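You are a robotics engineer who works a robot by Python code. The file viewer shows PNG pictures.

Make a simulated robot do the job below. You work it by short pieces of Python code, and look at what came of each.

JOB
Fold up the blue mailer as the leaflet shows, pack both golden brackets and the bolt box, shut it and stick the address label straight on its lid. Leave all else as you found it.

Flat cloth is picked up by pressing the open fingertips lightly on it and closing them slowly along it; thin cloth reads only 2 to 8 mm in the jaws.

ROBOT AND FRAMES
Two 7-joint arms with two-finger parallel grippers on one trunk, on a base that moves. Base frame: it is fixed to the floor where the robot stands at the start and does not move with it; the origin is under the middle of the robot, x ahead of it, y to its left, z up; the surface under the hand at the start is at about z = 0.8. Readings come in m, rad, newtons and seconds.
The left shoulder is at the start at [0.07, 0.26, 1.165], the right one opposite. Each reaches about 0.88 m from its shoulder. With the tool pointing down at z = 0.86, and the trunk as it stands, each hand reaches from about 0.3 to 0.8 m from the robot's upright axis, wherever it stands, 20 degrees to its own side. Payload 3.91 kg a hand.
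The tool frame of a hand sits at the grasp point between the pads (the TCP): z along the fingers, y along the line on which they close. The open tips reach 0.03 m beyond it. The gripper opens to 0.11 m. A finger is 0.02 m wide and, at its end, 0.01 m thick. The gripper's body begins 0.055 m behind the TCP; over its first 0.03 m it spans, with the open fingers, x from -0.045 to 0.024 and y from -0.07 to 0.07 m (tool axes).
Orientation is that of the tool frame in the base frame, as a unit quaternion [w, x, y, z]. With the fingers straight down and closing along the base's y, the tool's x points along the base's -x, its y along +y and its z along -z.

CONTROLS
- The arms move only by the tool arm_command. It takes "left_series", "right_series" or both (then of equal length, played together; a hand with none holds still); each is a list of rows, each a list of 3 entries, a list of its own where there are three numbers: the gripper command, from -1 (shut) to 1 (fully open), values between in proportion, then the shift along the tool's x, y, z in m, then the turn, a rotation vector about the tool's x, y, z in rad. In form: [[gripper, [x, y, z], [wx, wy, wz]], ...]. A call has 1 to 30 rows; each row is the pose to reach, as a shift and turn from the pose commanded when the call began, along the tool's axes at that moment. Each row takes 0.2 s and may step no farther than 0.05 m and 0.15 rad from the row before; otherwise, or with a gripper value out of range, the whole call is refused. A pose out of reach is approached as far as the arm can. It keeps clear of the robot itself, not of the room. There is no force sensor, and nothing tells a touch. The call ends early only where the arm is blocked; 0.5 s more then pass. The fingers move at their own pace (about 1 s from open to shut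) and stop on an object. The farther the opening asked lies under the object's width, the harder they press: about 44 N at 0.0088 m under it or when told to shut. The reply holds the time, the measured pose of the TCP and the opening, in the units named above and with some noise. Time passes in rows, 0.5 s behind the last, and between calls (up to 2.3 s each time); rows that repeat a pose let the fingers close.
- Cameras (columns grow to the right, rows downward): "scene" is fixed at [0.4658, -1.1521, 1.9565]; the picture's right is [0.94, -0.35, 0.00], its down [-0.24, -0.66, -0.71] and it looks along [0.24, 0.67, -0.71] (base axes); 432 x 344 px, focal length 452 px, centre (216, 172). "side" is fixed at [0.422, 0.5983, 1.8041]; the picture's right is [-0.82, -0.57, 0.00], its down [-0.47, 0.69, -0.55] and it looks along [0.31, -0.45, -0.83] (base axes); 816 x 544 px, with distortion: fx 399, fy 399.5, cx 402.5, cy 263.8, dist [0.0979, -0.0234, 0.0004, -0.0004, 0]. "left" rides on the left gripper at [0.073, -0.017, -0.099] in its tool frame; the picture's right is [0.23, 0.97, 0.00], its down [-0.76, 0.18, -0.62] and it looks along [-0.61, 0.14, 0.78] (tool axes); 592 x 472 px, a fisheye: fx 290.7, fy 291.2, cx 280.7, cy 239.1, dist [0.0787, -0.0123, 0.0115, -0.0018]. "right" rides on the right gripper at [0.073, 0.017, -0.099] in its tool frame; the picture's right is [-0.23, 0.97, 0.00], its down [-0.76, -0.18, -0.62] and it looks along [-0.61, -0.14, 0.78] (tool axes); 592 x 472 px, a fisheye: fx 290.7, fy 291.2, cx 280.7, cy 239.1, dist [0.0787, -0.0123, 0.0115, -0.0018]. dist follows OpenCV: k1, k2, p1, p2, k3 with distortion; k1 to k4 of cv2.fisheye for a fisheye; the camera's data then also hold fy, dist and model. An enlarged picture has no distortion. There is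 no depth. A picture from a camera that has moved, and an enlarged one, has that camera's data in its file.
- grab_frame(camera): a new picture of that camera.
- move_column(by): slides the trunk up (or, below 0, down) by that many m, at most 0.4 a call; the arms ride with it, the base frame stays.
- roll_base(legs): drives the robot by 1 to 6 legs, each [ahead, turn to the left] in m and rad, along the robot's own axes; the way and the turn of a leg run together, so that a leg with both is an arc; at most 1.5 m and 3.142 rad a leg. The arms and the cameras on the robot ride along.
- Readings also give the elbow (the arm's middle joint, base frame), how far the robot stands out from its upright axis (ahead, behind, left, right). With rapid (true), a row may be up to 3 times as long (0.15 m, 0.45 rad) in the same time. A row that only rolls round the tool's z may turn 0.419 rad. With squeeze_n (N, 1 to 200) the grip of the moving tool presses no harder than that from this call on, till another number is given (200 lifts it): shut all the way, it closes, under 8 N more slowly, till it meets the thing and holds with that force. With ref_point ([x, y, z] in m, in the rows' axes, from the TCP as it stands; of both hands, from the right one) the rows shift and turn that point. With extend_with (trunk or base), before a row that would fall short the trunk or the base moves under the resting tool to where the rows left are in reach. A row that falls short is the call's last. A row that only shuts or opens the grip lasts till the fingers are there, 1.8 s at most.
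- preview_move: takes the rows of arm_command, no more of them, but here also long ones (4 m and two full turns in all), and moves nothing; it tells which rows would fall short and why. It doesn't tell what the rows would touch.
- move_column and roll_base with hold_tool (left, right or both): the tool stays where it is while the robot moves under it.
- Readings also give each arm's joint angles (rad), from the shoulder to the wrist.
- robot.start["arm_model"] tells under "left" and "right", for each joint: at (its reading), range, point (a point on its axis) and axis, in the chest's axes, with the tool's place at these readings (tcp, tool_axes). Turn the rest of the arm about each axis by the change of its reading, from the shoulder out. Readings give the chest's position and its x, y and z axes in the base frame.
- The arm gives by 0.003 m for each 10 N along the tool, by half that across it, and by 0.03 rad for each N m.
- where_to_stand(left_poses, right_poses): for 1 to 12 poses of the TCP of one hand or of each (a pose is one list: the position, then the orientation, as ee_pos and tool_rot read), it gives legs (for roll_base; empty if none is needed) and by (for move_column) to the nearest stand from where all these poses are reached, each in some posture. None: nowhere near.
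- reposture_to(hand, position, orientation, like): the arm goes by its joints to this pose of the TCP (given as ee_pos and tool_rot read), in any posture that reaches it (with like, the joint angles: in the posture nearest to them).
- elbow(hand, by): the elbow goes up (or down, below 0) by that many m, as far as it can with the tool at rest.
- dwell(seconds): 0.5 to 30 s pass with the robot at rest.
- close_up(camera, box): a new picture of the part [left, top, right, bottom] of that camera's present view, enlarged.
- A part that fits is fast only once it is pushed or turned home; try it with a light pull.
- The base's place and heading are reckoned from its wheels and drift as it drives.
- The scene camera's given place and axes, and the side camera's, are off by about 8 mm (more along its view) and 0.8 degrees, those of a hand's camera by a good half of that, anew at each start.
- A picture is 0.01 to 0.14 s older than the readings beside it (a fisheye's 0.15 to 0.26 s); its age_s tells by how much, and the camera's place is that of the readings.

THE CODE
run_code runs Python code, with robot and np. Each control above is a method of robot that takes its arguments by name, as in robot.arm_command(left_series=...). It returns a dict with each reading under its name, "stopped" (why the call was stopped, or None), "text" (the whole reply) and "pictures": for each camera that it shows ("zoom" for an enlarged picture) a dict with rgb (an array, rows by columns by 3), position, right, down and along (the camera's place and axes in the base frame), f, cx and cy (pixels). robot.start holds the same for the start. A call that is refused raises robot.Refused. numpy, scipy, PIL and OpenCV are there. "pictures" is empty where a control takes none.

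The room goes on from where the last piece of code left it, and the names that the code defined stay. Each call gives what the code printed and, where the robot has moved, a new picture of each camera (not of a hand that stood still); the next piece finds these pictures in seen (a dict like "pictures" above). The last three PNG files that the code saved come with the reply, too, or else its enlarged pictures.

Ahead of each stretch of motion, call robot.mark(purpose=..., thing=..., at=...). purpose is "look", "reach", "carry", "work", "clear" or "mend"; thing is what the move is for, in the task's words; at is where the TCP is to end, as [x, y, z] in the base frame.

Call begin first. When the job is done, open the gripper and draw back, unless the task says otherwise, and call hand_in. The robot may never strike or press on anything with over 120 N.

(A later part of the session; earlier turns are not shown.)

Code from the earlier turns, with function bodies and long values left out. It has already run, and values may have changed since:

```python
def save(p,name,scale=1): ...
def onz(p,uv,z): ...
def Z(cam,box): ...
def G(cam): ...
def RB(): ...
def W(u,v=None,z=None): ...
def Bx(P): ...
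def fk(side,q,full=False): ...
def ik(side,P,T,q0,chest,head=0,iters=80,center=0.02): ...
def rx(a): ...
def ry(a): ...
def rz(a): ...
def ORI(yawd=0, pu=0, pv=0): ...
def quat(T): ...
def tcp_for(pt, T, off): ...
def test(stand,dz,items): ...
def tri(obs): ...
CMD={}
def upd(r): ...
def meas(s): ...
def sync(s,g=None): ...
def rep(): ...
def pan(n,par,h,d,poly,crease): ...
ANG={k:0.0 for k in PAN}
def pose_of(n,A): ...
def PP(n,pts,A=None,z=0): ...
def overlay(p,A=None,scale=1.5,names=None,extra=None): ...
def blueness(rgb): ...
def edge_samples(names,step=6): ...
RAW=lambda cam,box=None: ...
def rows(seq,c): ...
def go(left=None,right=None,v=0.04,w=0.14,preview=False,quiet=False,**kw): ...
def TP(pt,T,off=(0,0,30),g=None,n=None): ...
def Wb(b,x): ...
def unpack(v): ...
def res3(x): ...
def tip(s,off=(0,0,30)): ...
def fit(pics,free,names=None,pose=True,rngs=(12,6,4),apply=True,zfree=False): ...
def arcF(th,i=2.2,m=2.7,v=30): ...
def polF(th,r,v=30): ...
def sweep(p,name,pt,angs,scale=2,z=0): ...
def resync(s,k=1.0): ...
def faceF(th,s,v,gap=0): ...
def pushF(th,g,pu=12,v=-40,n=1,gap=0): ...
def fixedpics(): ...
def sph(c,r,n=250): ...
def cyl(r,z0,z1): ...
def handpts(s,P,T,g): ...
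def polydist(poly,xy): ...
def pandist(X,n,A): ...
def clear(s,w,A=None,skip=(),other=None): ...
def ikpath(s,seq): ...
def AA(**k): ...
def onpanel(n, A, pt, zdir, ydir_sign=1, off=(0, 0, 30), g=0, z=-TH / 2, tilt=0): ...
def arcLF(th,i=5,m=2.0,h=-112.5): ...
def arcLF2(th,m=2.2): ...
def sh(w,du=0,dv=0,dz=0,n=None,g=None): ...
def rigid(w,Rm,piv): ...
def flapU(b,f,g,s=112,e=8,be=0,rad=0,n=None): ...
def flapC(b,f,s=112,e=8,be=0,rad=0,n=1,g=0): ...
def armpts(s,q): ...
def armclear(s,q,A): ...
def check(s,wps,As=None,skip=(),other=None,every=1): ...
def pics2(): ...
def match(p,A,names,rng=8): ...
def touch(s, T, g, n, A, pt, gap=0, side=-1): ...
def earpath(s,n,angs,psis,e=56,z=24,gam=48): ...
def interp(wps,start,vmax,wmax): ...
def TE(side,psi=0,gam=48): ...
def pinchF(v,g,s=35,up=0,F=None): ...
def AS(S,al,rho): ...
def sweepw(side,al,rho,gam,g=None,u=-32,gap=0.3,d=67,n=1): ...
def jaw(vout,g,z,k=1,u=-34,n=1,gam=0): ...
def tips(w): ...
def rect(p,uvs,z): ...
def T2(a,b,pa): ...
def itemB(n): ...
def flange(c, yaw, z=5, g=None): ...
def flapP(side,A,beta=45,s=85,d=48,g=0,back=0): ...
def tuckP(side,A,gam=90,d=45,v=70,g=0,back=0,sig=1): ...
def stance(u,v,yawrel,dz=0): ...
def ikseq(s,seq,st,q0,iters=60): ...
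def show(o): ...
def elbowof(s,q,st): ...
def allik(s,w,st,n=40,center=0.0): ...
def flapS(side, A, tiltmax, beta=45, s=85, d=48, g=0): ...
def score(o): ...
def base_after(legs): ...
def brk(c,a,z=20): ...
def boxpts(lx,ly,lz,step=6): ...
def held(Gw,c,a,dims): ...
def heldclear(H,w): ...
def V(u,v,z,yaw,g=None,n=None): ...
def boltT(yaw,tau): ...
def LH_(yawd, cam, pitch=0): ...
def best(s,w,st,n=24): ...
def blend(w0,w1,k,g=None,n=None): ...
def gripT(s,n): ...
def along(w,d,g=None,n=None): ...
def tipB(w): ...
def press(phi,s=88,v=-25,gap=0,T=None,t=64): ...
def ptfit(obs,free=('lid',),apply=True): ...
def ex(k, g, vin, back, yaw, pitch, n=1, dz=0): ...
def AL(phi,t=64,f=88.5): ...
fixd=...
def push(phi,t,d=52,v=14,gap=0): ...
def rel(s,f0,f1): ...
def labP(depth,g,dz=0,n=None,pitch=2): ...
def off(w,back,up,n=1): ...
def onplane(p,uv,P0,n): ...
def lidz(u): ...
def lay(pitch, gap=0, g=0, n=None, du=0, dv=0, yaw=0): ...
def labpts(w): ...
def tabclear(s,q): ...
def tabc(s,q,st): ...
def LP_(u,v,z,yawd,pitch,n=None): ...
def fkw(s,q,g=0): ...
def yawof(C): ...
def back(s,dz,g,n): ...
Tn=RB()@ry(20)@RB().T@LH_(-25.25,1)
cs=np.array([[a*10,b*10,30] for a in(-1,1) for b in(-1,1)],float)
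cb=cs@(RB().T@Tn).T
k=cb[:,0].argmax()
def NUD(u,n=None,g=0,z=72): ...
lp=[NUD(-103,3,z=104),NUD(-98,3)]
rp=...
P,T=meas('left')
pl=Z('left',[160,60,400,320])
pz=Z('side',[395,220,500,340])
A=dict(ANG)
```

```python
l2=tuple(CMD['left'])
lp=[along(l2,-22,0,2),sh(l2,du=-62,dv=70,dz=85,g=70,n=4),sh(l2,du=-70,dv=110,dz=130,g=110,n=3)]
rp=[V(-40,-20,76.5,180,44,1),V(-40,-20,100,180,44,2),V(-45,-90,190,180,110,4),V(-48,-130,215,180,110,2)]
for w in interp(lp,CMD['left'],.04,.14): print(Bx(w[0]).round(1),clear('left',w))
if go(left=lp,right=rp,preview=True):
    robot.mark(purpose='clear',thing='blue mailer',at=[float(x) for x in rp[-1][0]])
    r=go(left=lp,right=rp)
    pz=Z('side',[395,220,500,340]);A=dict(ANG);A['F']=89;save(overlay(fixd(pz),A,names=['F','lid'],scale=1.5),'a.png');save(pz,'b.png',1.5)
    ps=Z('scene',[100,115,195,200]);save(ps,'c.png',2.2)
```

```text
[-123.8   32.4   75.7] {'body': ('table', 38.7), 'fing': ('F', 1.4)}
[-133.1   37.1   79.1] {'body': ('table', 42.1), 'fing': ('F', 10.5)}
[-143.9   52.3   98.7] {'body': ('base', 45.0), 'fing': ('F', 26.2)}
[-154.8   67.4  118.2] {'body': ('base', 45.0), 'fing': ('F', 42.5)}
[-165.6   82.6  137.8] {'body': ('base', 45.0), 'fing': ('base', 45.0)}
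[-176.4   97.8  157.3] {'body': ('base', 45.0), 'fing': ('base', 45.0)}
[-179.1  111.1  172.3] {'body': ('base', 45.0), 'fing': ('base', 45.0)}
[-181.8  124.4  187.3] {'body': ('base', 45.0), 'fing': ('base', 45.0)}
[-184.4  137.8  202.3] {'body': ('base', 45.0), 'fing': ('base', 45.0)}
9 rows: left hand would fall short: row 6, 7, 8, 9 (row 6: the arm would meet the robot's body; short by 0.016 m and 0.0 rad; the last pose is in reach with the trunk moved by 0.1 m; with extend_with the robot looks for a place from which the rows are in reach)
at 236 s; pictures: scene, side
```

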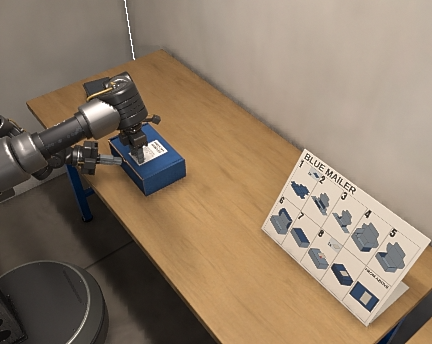

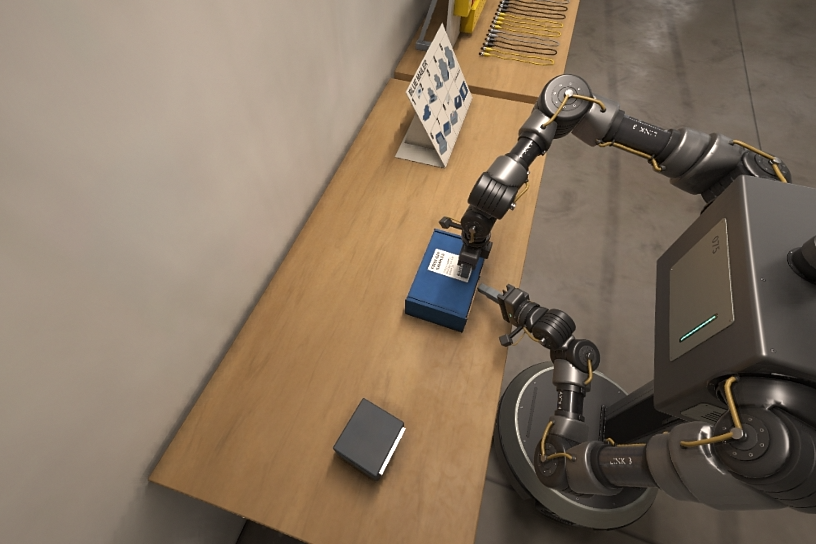

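```python
ok=False
for du,dv,dz,pit in[(-35,200,110,25),(-25,220,100,20),(-30,180,90,30),(-20,240,80,10)]:
    Te=RB()@ry(pit)@RB().T@l2[1]
    E=(sh(l2,du=du,dv=dv,dz=dz)[0],Te,110)
    mid=blend(l2,E,0.5,60)
    lp=[along(l2,-20,0,2),sh(mid,du=du*0.5-2,n=4),E+(4,)]
    print((du,dv,dz,pit),[min(x[1] for x in clear('left',w).values()) for w in interp(lp,CMD['left'],.04,.14)])
    if go(left=lp,right=rp,preview=True): ok=True;break
print(ok)
```

```text
(-35, 200, 110, 25) [0.6, 8.8, 15.1, 26.8, 40.2, 45.0, 45.0, 45.0, 45.0, 45.0]
10 rows: left hand would fall short: row 7, 8, 9, 10 (row 7: the arm would meet the robot's body; short by 0.03 m and 0.052 rad; the last pose is in reach with the trunk moved by 0.05 m; with extend_with the robot looks for a place from which the rows are in reach)
(-25, 220, 100, 20) [0.6, 8.8, 12.5, 22.4, 31.8, 40.7, 45.0, 45.0, 45.0, 45.0]
10 rows: left hand would fall short: row 9, 10 (row 9: joint 4 at its end (1 is at the shoulder); short by 0.026 m and 0.035 rad; the last pose is in reach with the trunk moved by 0.05 m; with extend_with the robot looks for a place from which the rows are in reach)
(-30, 180, 90, 30) [0.6, 8.8, 12.9, 20.9, 32.2, 44.2, 45.0, 45.0, 45.0, 45.0]
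10 rows: left hand would fall short: row 6, 7, 8, 9, 10 (row 6: the arm would meet the robot's body; short by 0.004 m and 0.017 rad; another posture of the arm reaches the last pose; with extend_with the robot looks for a place from which the rows are in reach)
(-20, 240, 80, 10) [0.6, 8.8, 10.6, 18.2, 26.3, 36.7, 45.0, 45.0, 45.0, 45.0]
10 rows: left hand would fall short: row 10 (row 10: joint 4 at its end (1 is at the shoulder); short by 0.01 m and 0.0 rad; the last pose is in reach with the trunk moved by 0.05 m; with extend_with the robot looks for a place from which the rows are in reach)
False
at 236 s; pictures: scene, side
```

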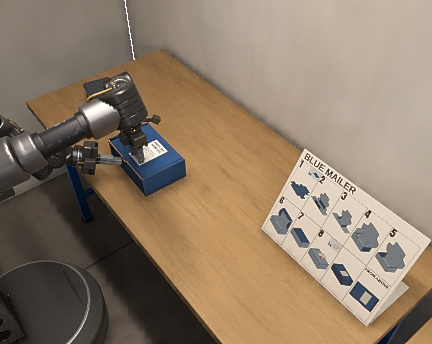

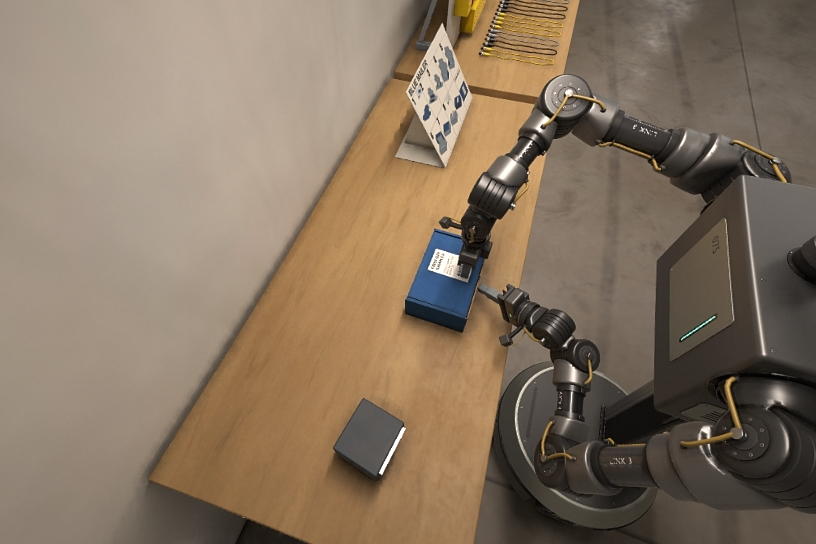

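```python
ok=False
for du,dv,dz,pit,yw in[(-10,230,130,-12,-10),(0,230,130,-10,-15),(10,240,130,-10,-10),(20,240,130,0,-15)]:
    Te=RB()@rz(yw)@ry(pit)@RB().T@l2[1]
    E=(sh(l2,du=du,dv=dv,dz=dz)[0],Te,110)
    mid=blend(l2,E,0.5,60)
    lp=[along(l2,-20,0,2),sh(mid,du=-22-du*0.5,dz=12,n=4),E+(4,)]
    print((du,dv,dz,pit),[min(x[1] for x in clear('left',w).values()) for w in interp(lp,CMD['left'],.04,.14)])
    if go(left=lp,right=rp,preview=True): ok=True;break
print(ok)
```

```text
(-10, 230, 130, -12) [0.6, 8.8, 15.5, 20.5, 26.3, 36.4, 45.0, 45.0, 45.0, 45.0]
10 rows: every row is in reach
True
at 236 s; pictures: scene, side
```

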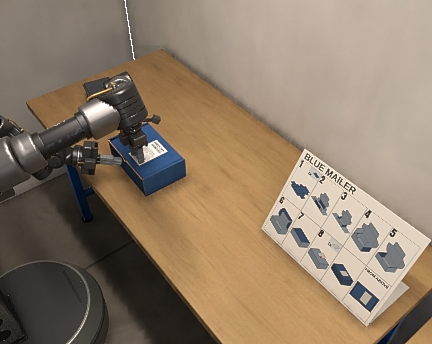

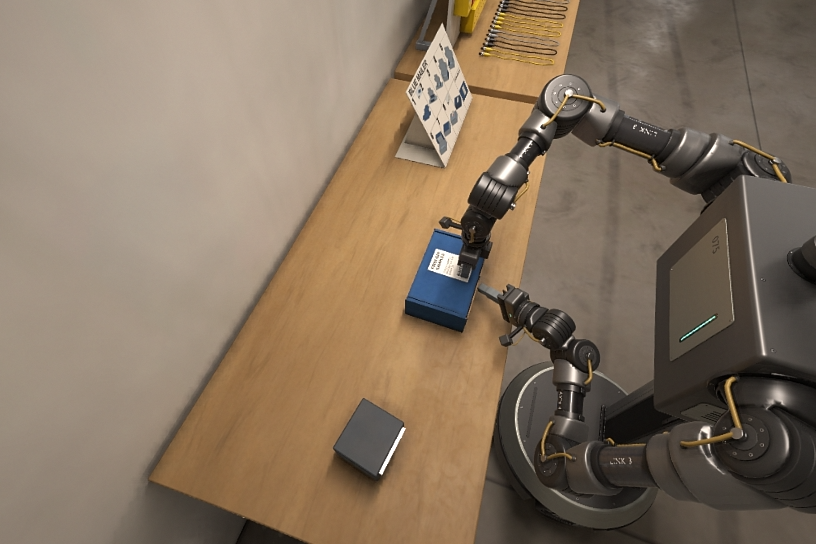

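```python
robot.mark(purpose='clear',thing='blue mailer',at=[float(x) for x in rp[-1][0]])
r=go(left=lp,right=rp)
pz=Z('side',[395,220,500,340]);A=dict(ANG);A['F']=89;save(overlay(fixd(pz),A,names=['F','lid'],scale=1.5),'a.png');save(pz,'b.png',1.5)
ps=Z('scene',[100,115,195,200]);save(ps,'c.png',2.2)
```

```text
left tcp [-124.7  254.7  203.8] err [-0.3 -3.   1.5] rot [-0.  -0.3  0.2] w 109.8 q [ 0.73  1.04 -1.57  2.48  0.68 -0.59 -0.89]
right tcp [ -49.4 -130.5  245.9] err [-1.4 -0.5  0.9] rot [-0.5 -0.1 -0.2] w 110.0 q [ 2.07  0.44 -2.03  1.79 -1.25  0.38 -0.26]
t 238.3 base [0.0797, -0.0261, 0.249] chest [0.0764, -0.0302, 1.209] stopped None
at 238 s; pictures: scene, right, left, side, a.png, b.png, c.png
```

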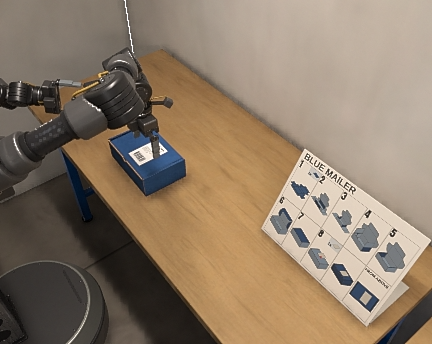

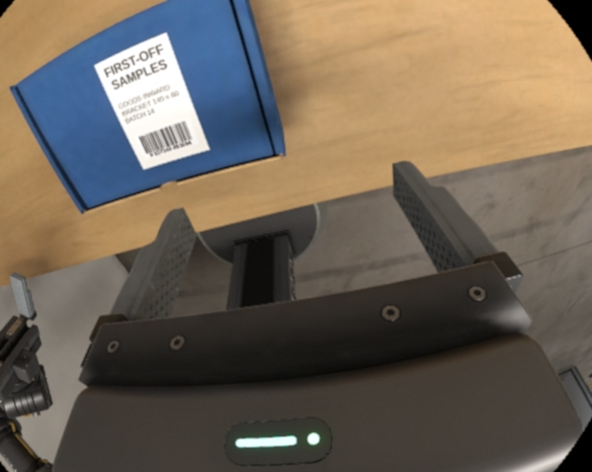

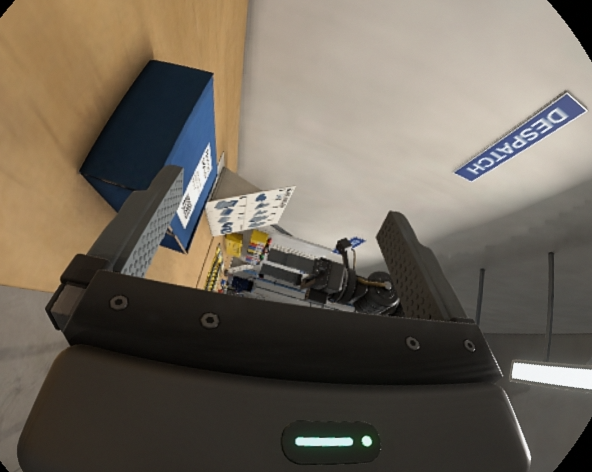

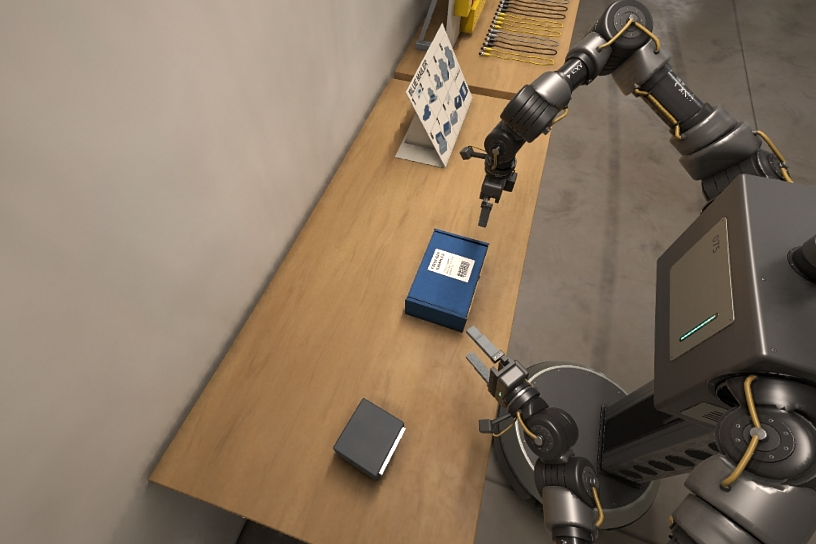

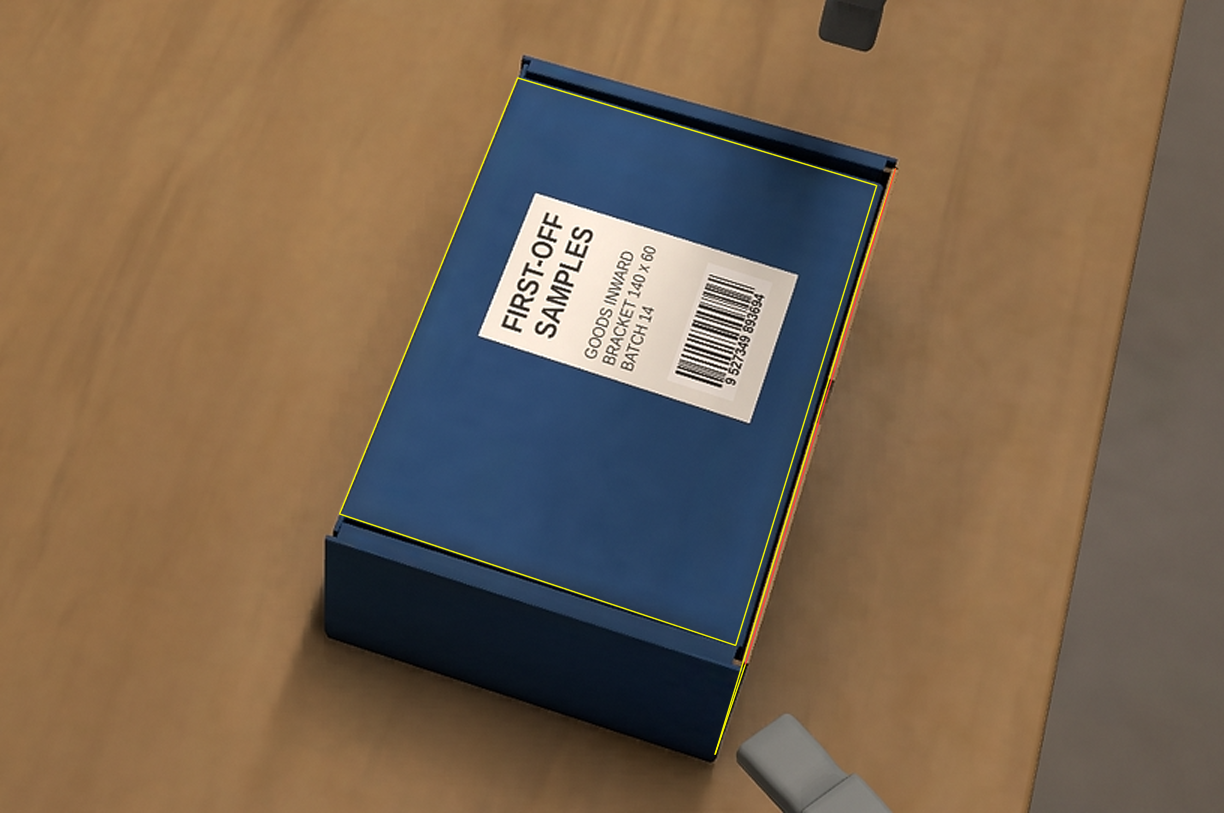

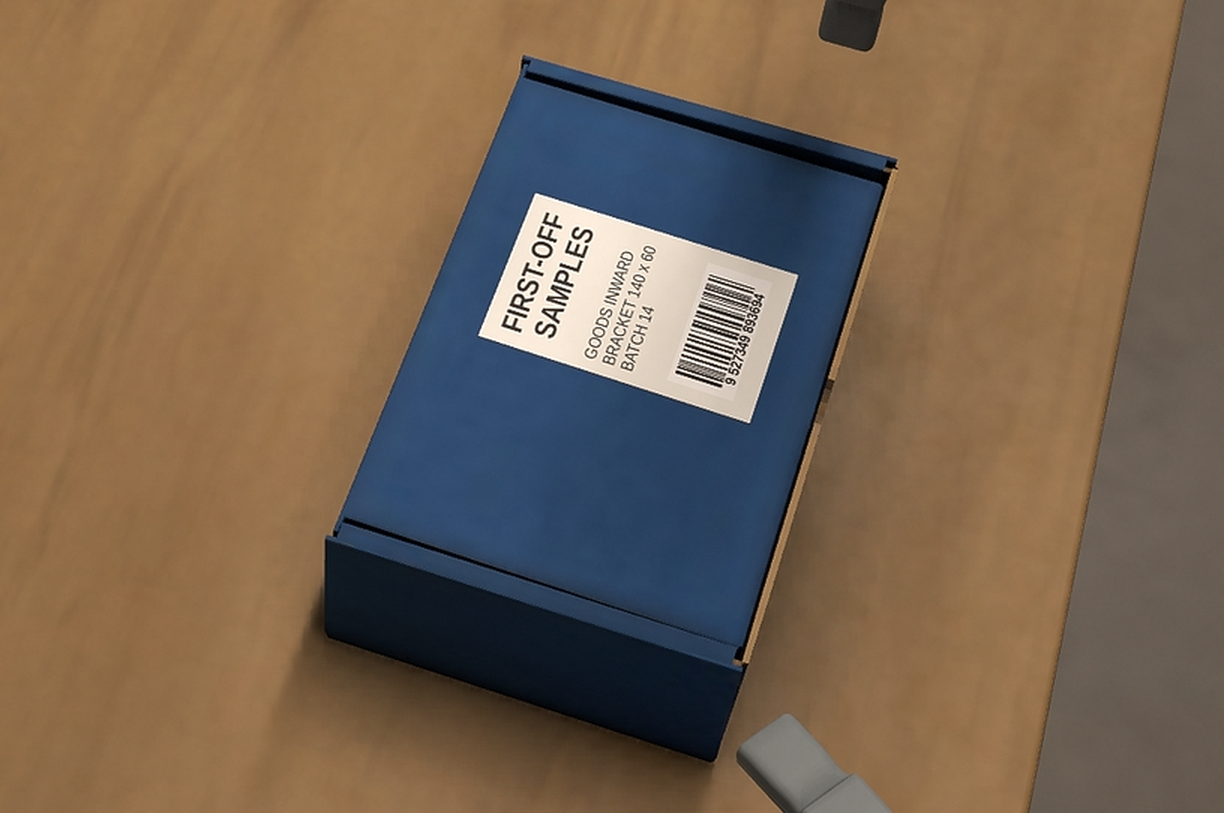

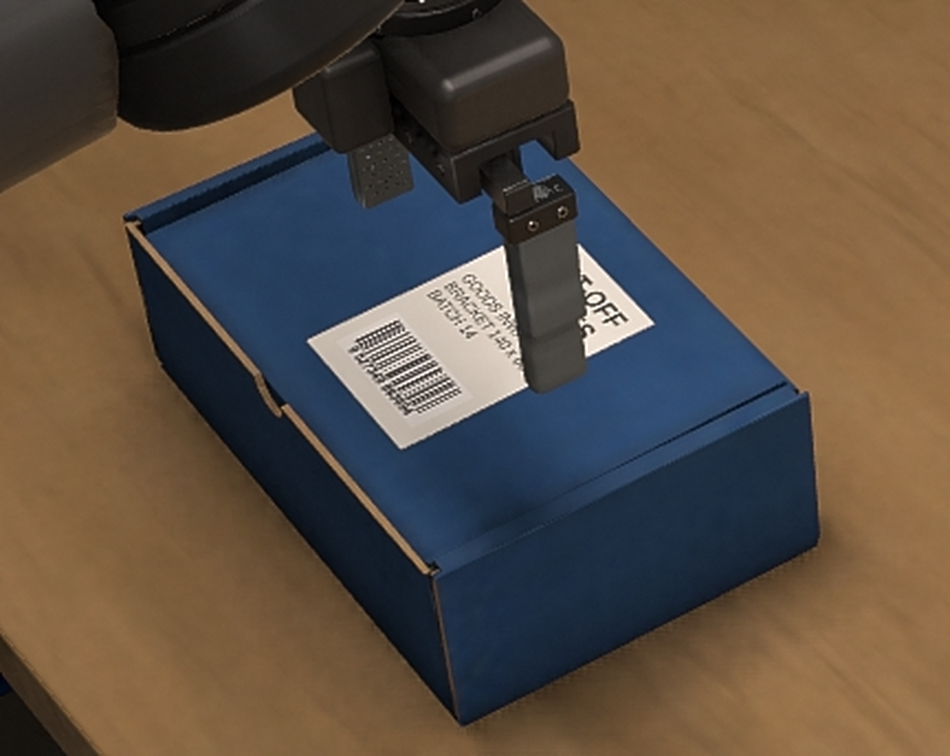

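```python
pf=fixd(pz)
obs=np.array([[798,274.5],[750.5,423],[478,335.5],[536,193]])/1.5
C=np.array([Bx(onz(pf,obs[i],W(0,0,lidz(u)+0.3)[2])) for i,u in enumerate((-57,-57,57,57))]);print(C.round(1),'centre',C.mean(0).round(1),'yaw',yawof(C))
now=robot.grab_frame(camera='side')['pictures']['side']['rgb']
save(np.vstack([robot.start['pictures']['side']['rgb'],now]),'a.png')
now2=robot.grab_frame(camera='scene')['pictures']['scene']['rgb']
save(np.hstack([robot.start['pictures']['scene']['rgb'],now2]),'b.png',1.5)
pl=Z('left',[70,40,260,270]);save(pl,'c.png',1.5)
```

```text
[[-57.9 -57.5  79.7]
 [-57.9  18.8  79.7]
 [ 56.8  18.3  83.1]
 [ 56.  -58.1  83.1]] centre [ -0.8 -19.6  81.4] yaw (np.float64(-0.26), np.float64(-0.32))
at 238 s; pictures: a.png, b.png, c.png
```

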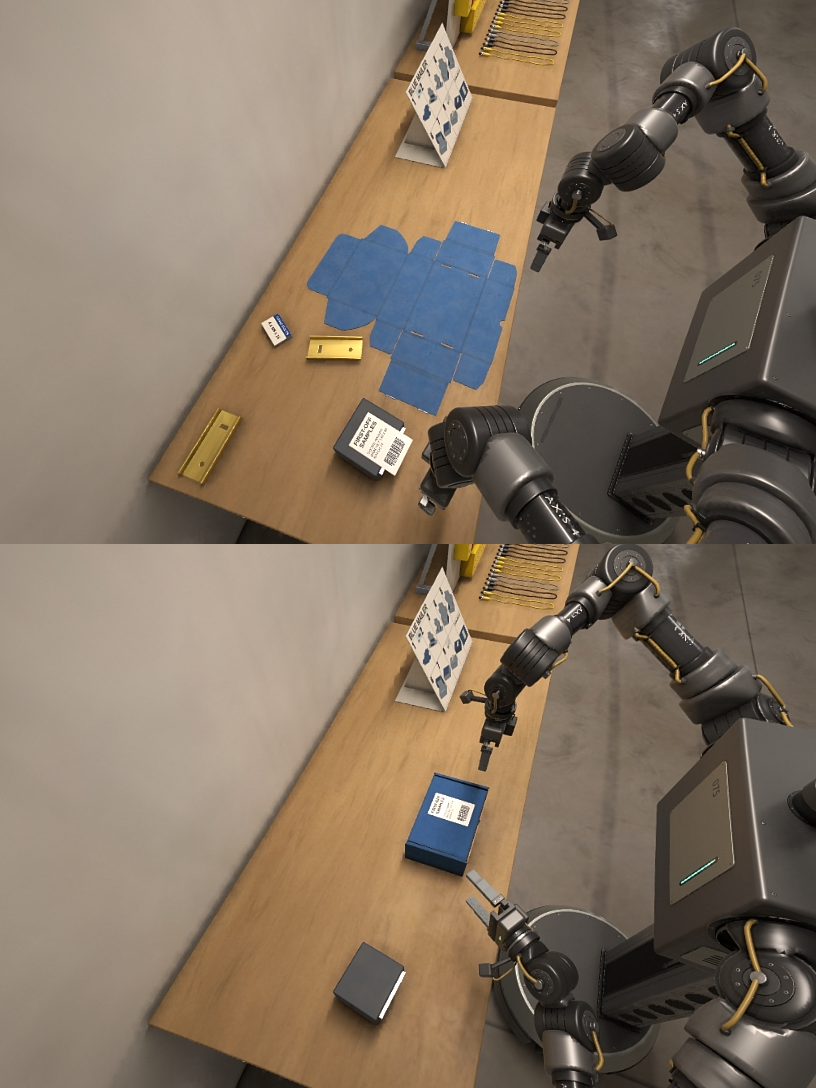

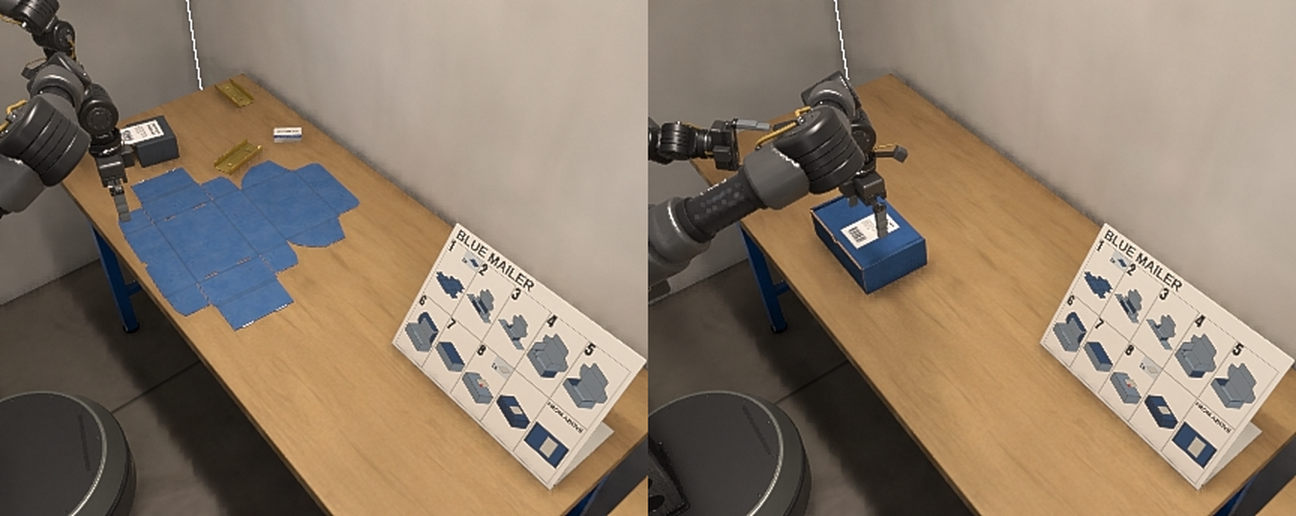

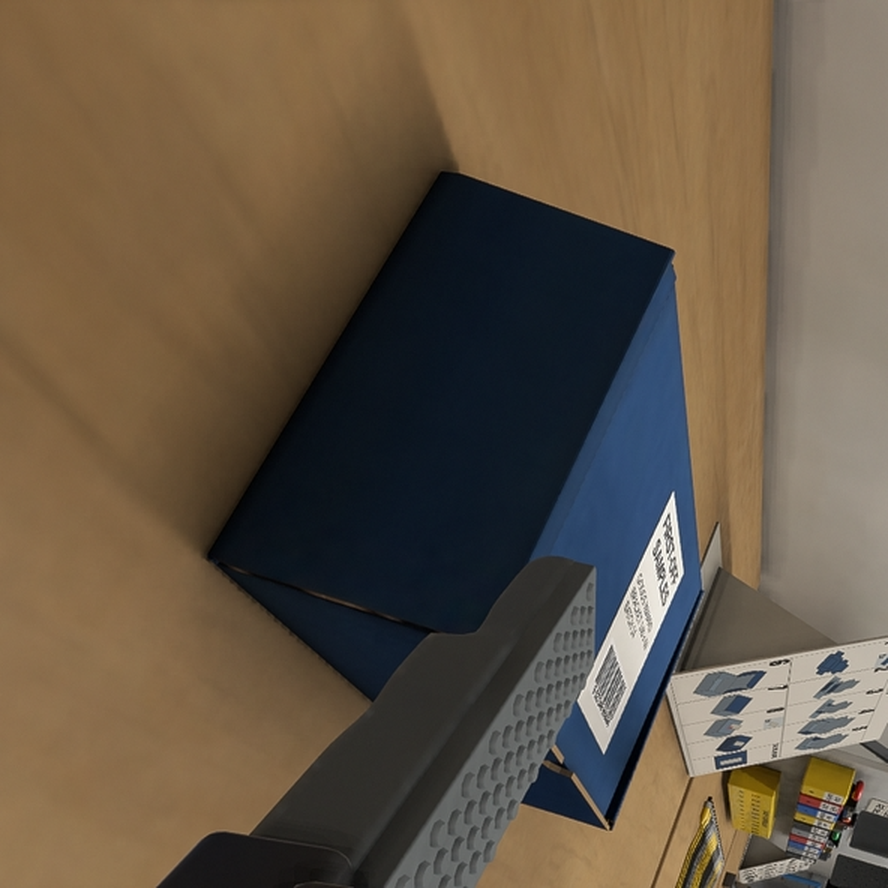

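Request:
hand_in()

```text
Handed in.
```

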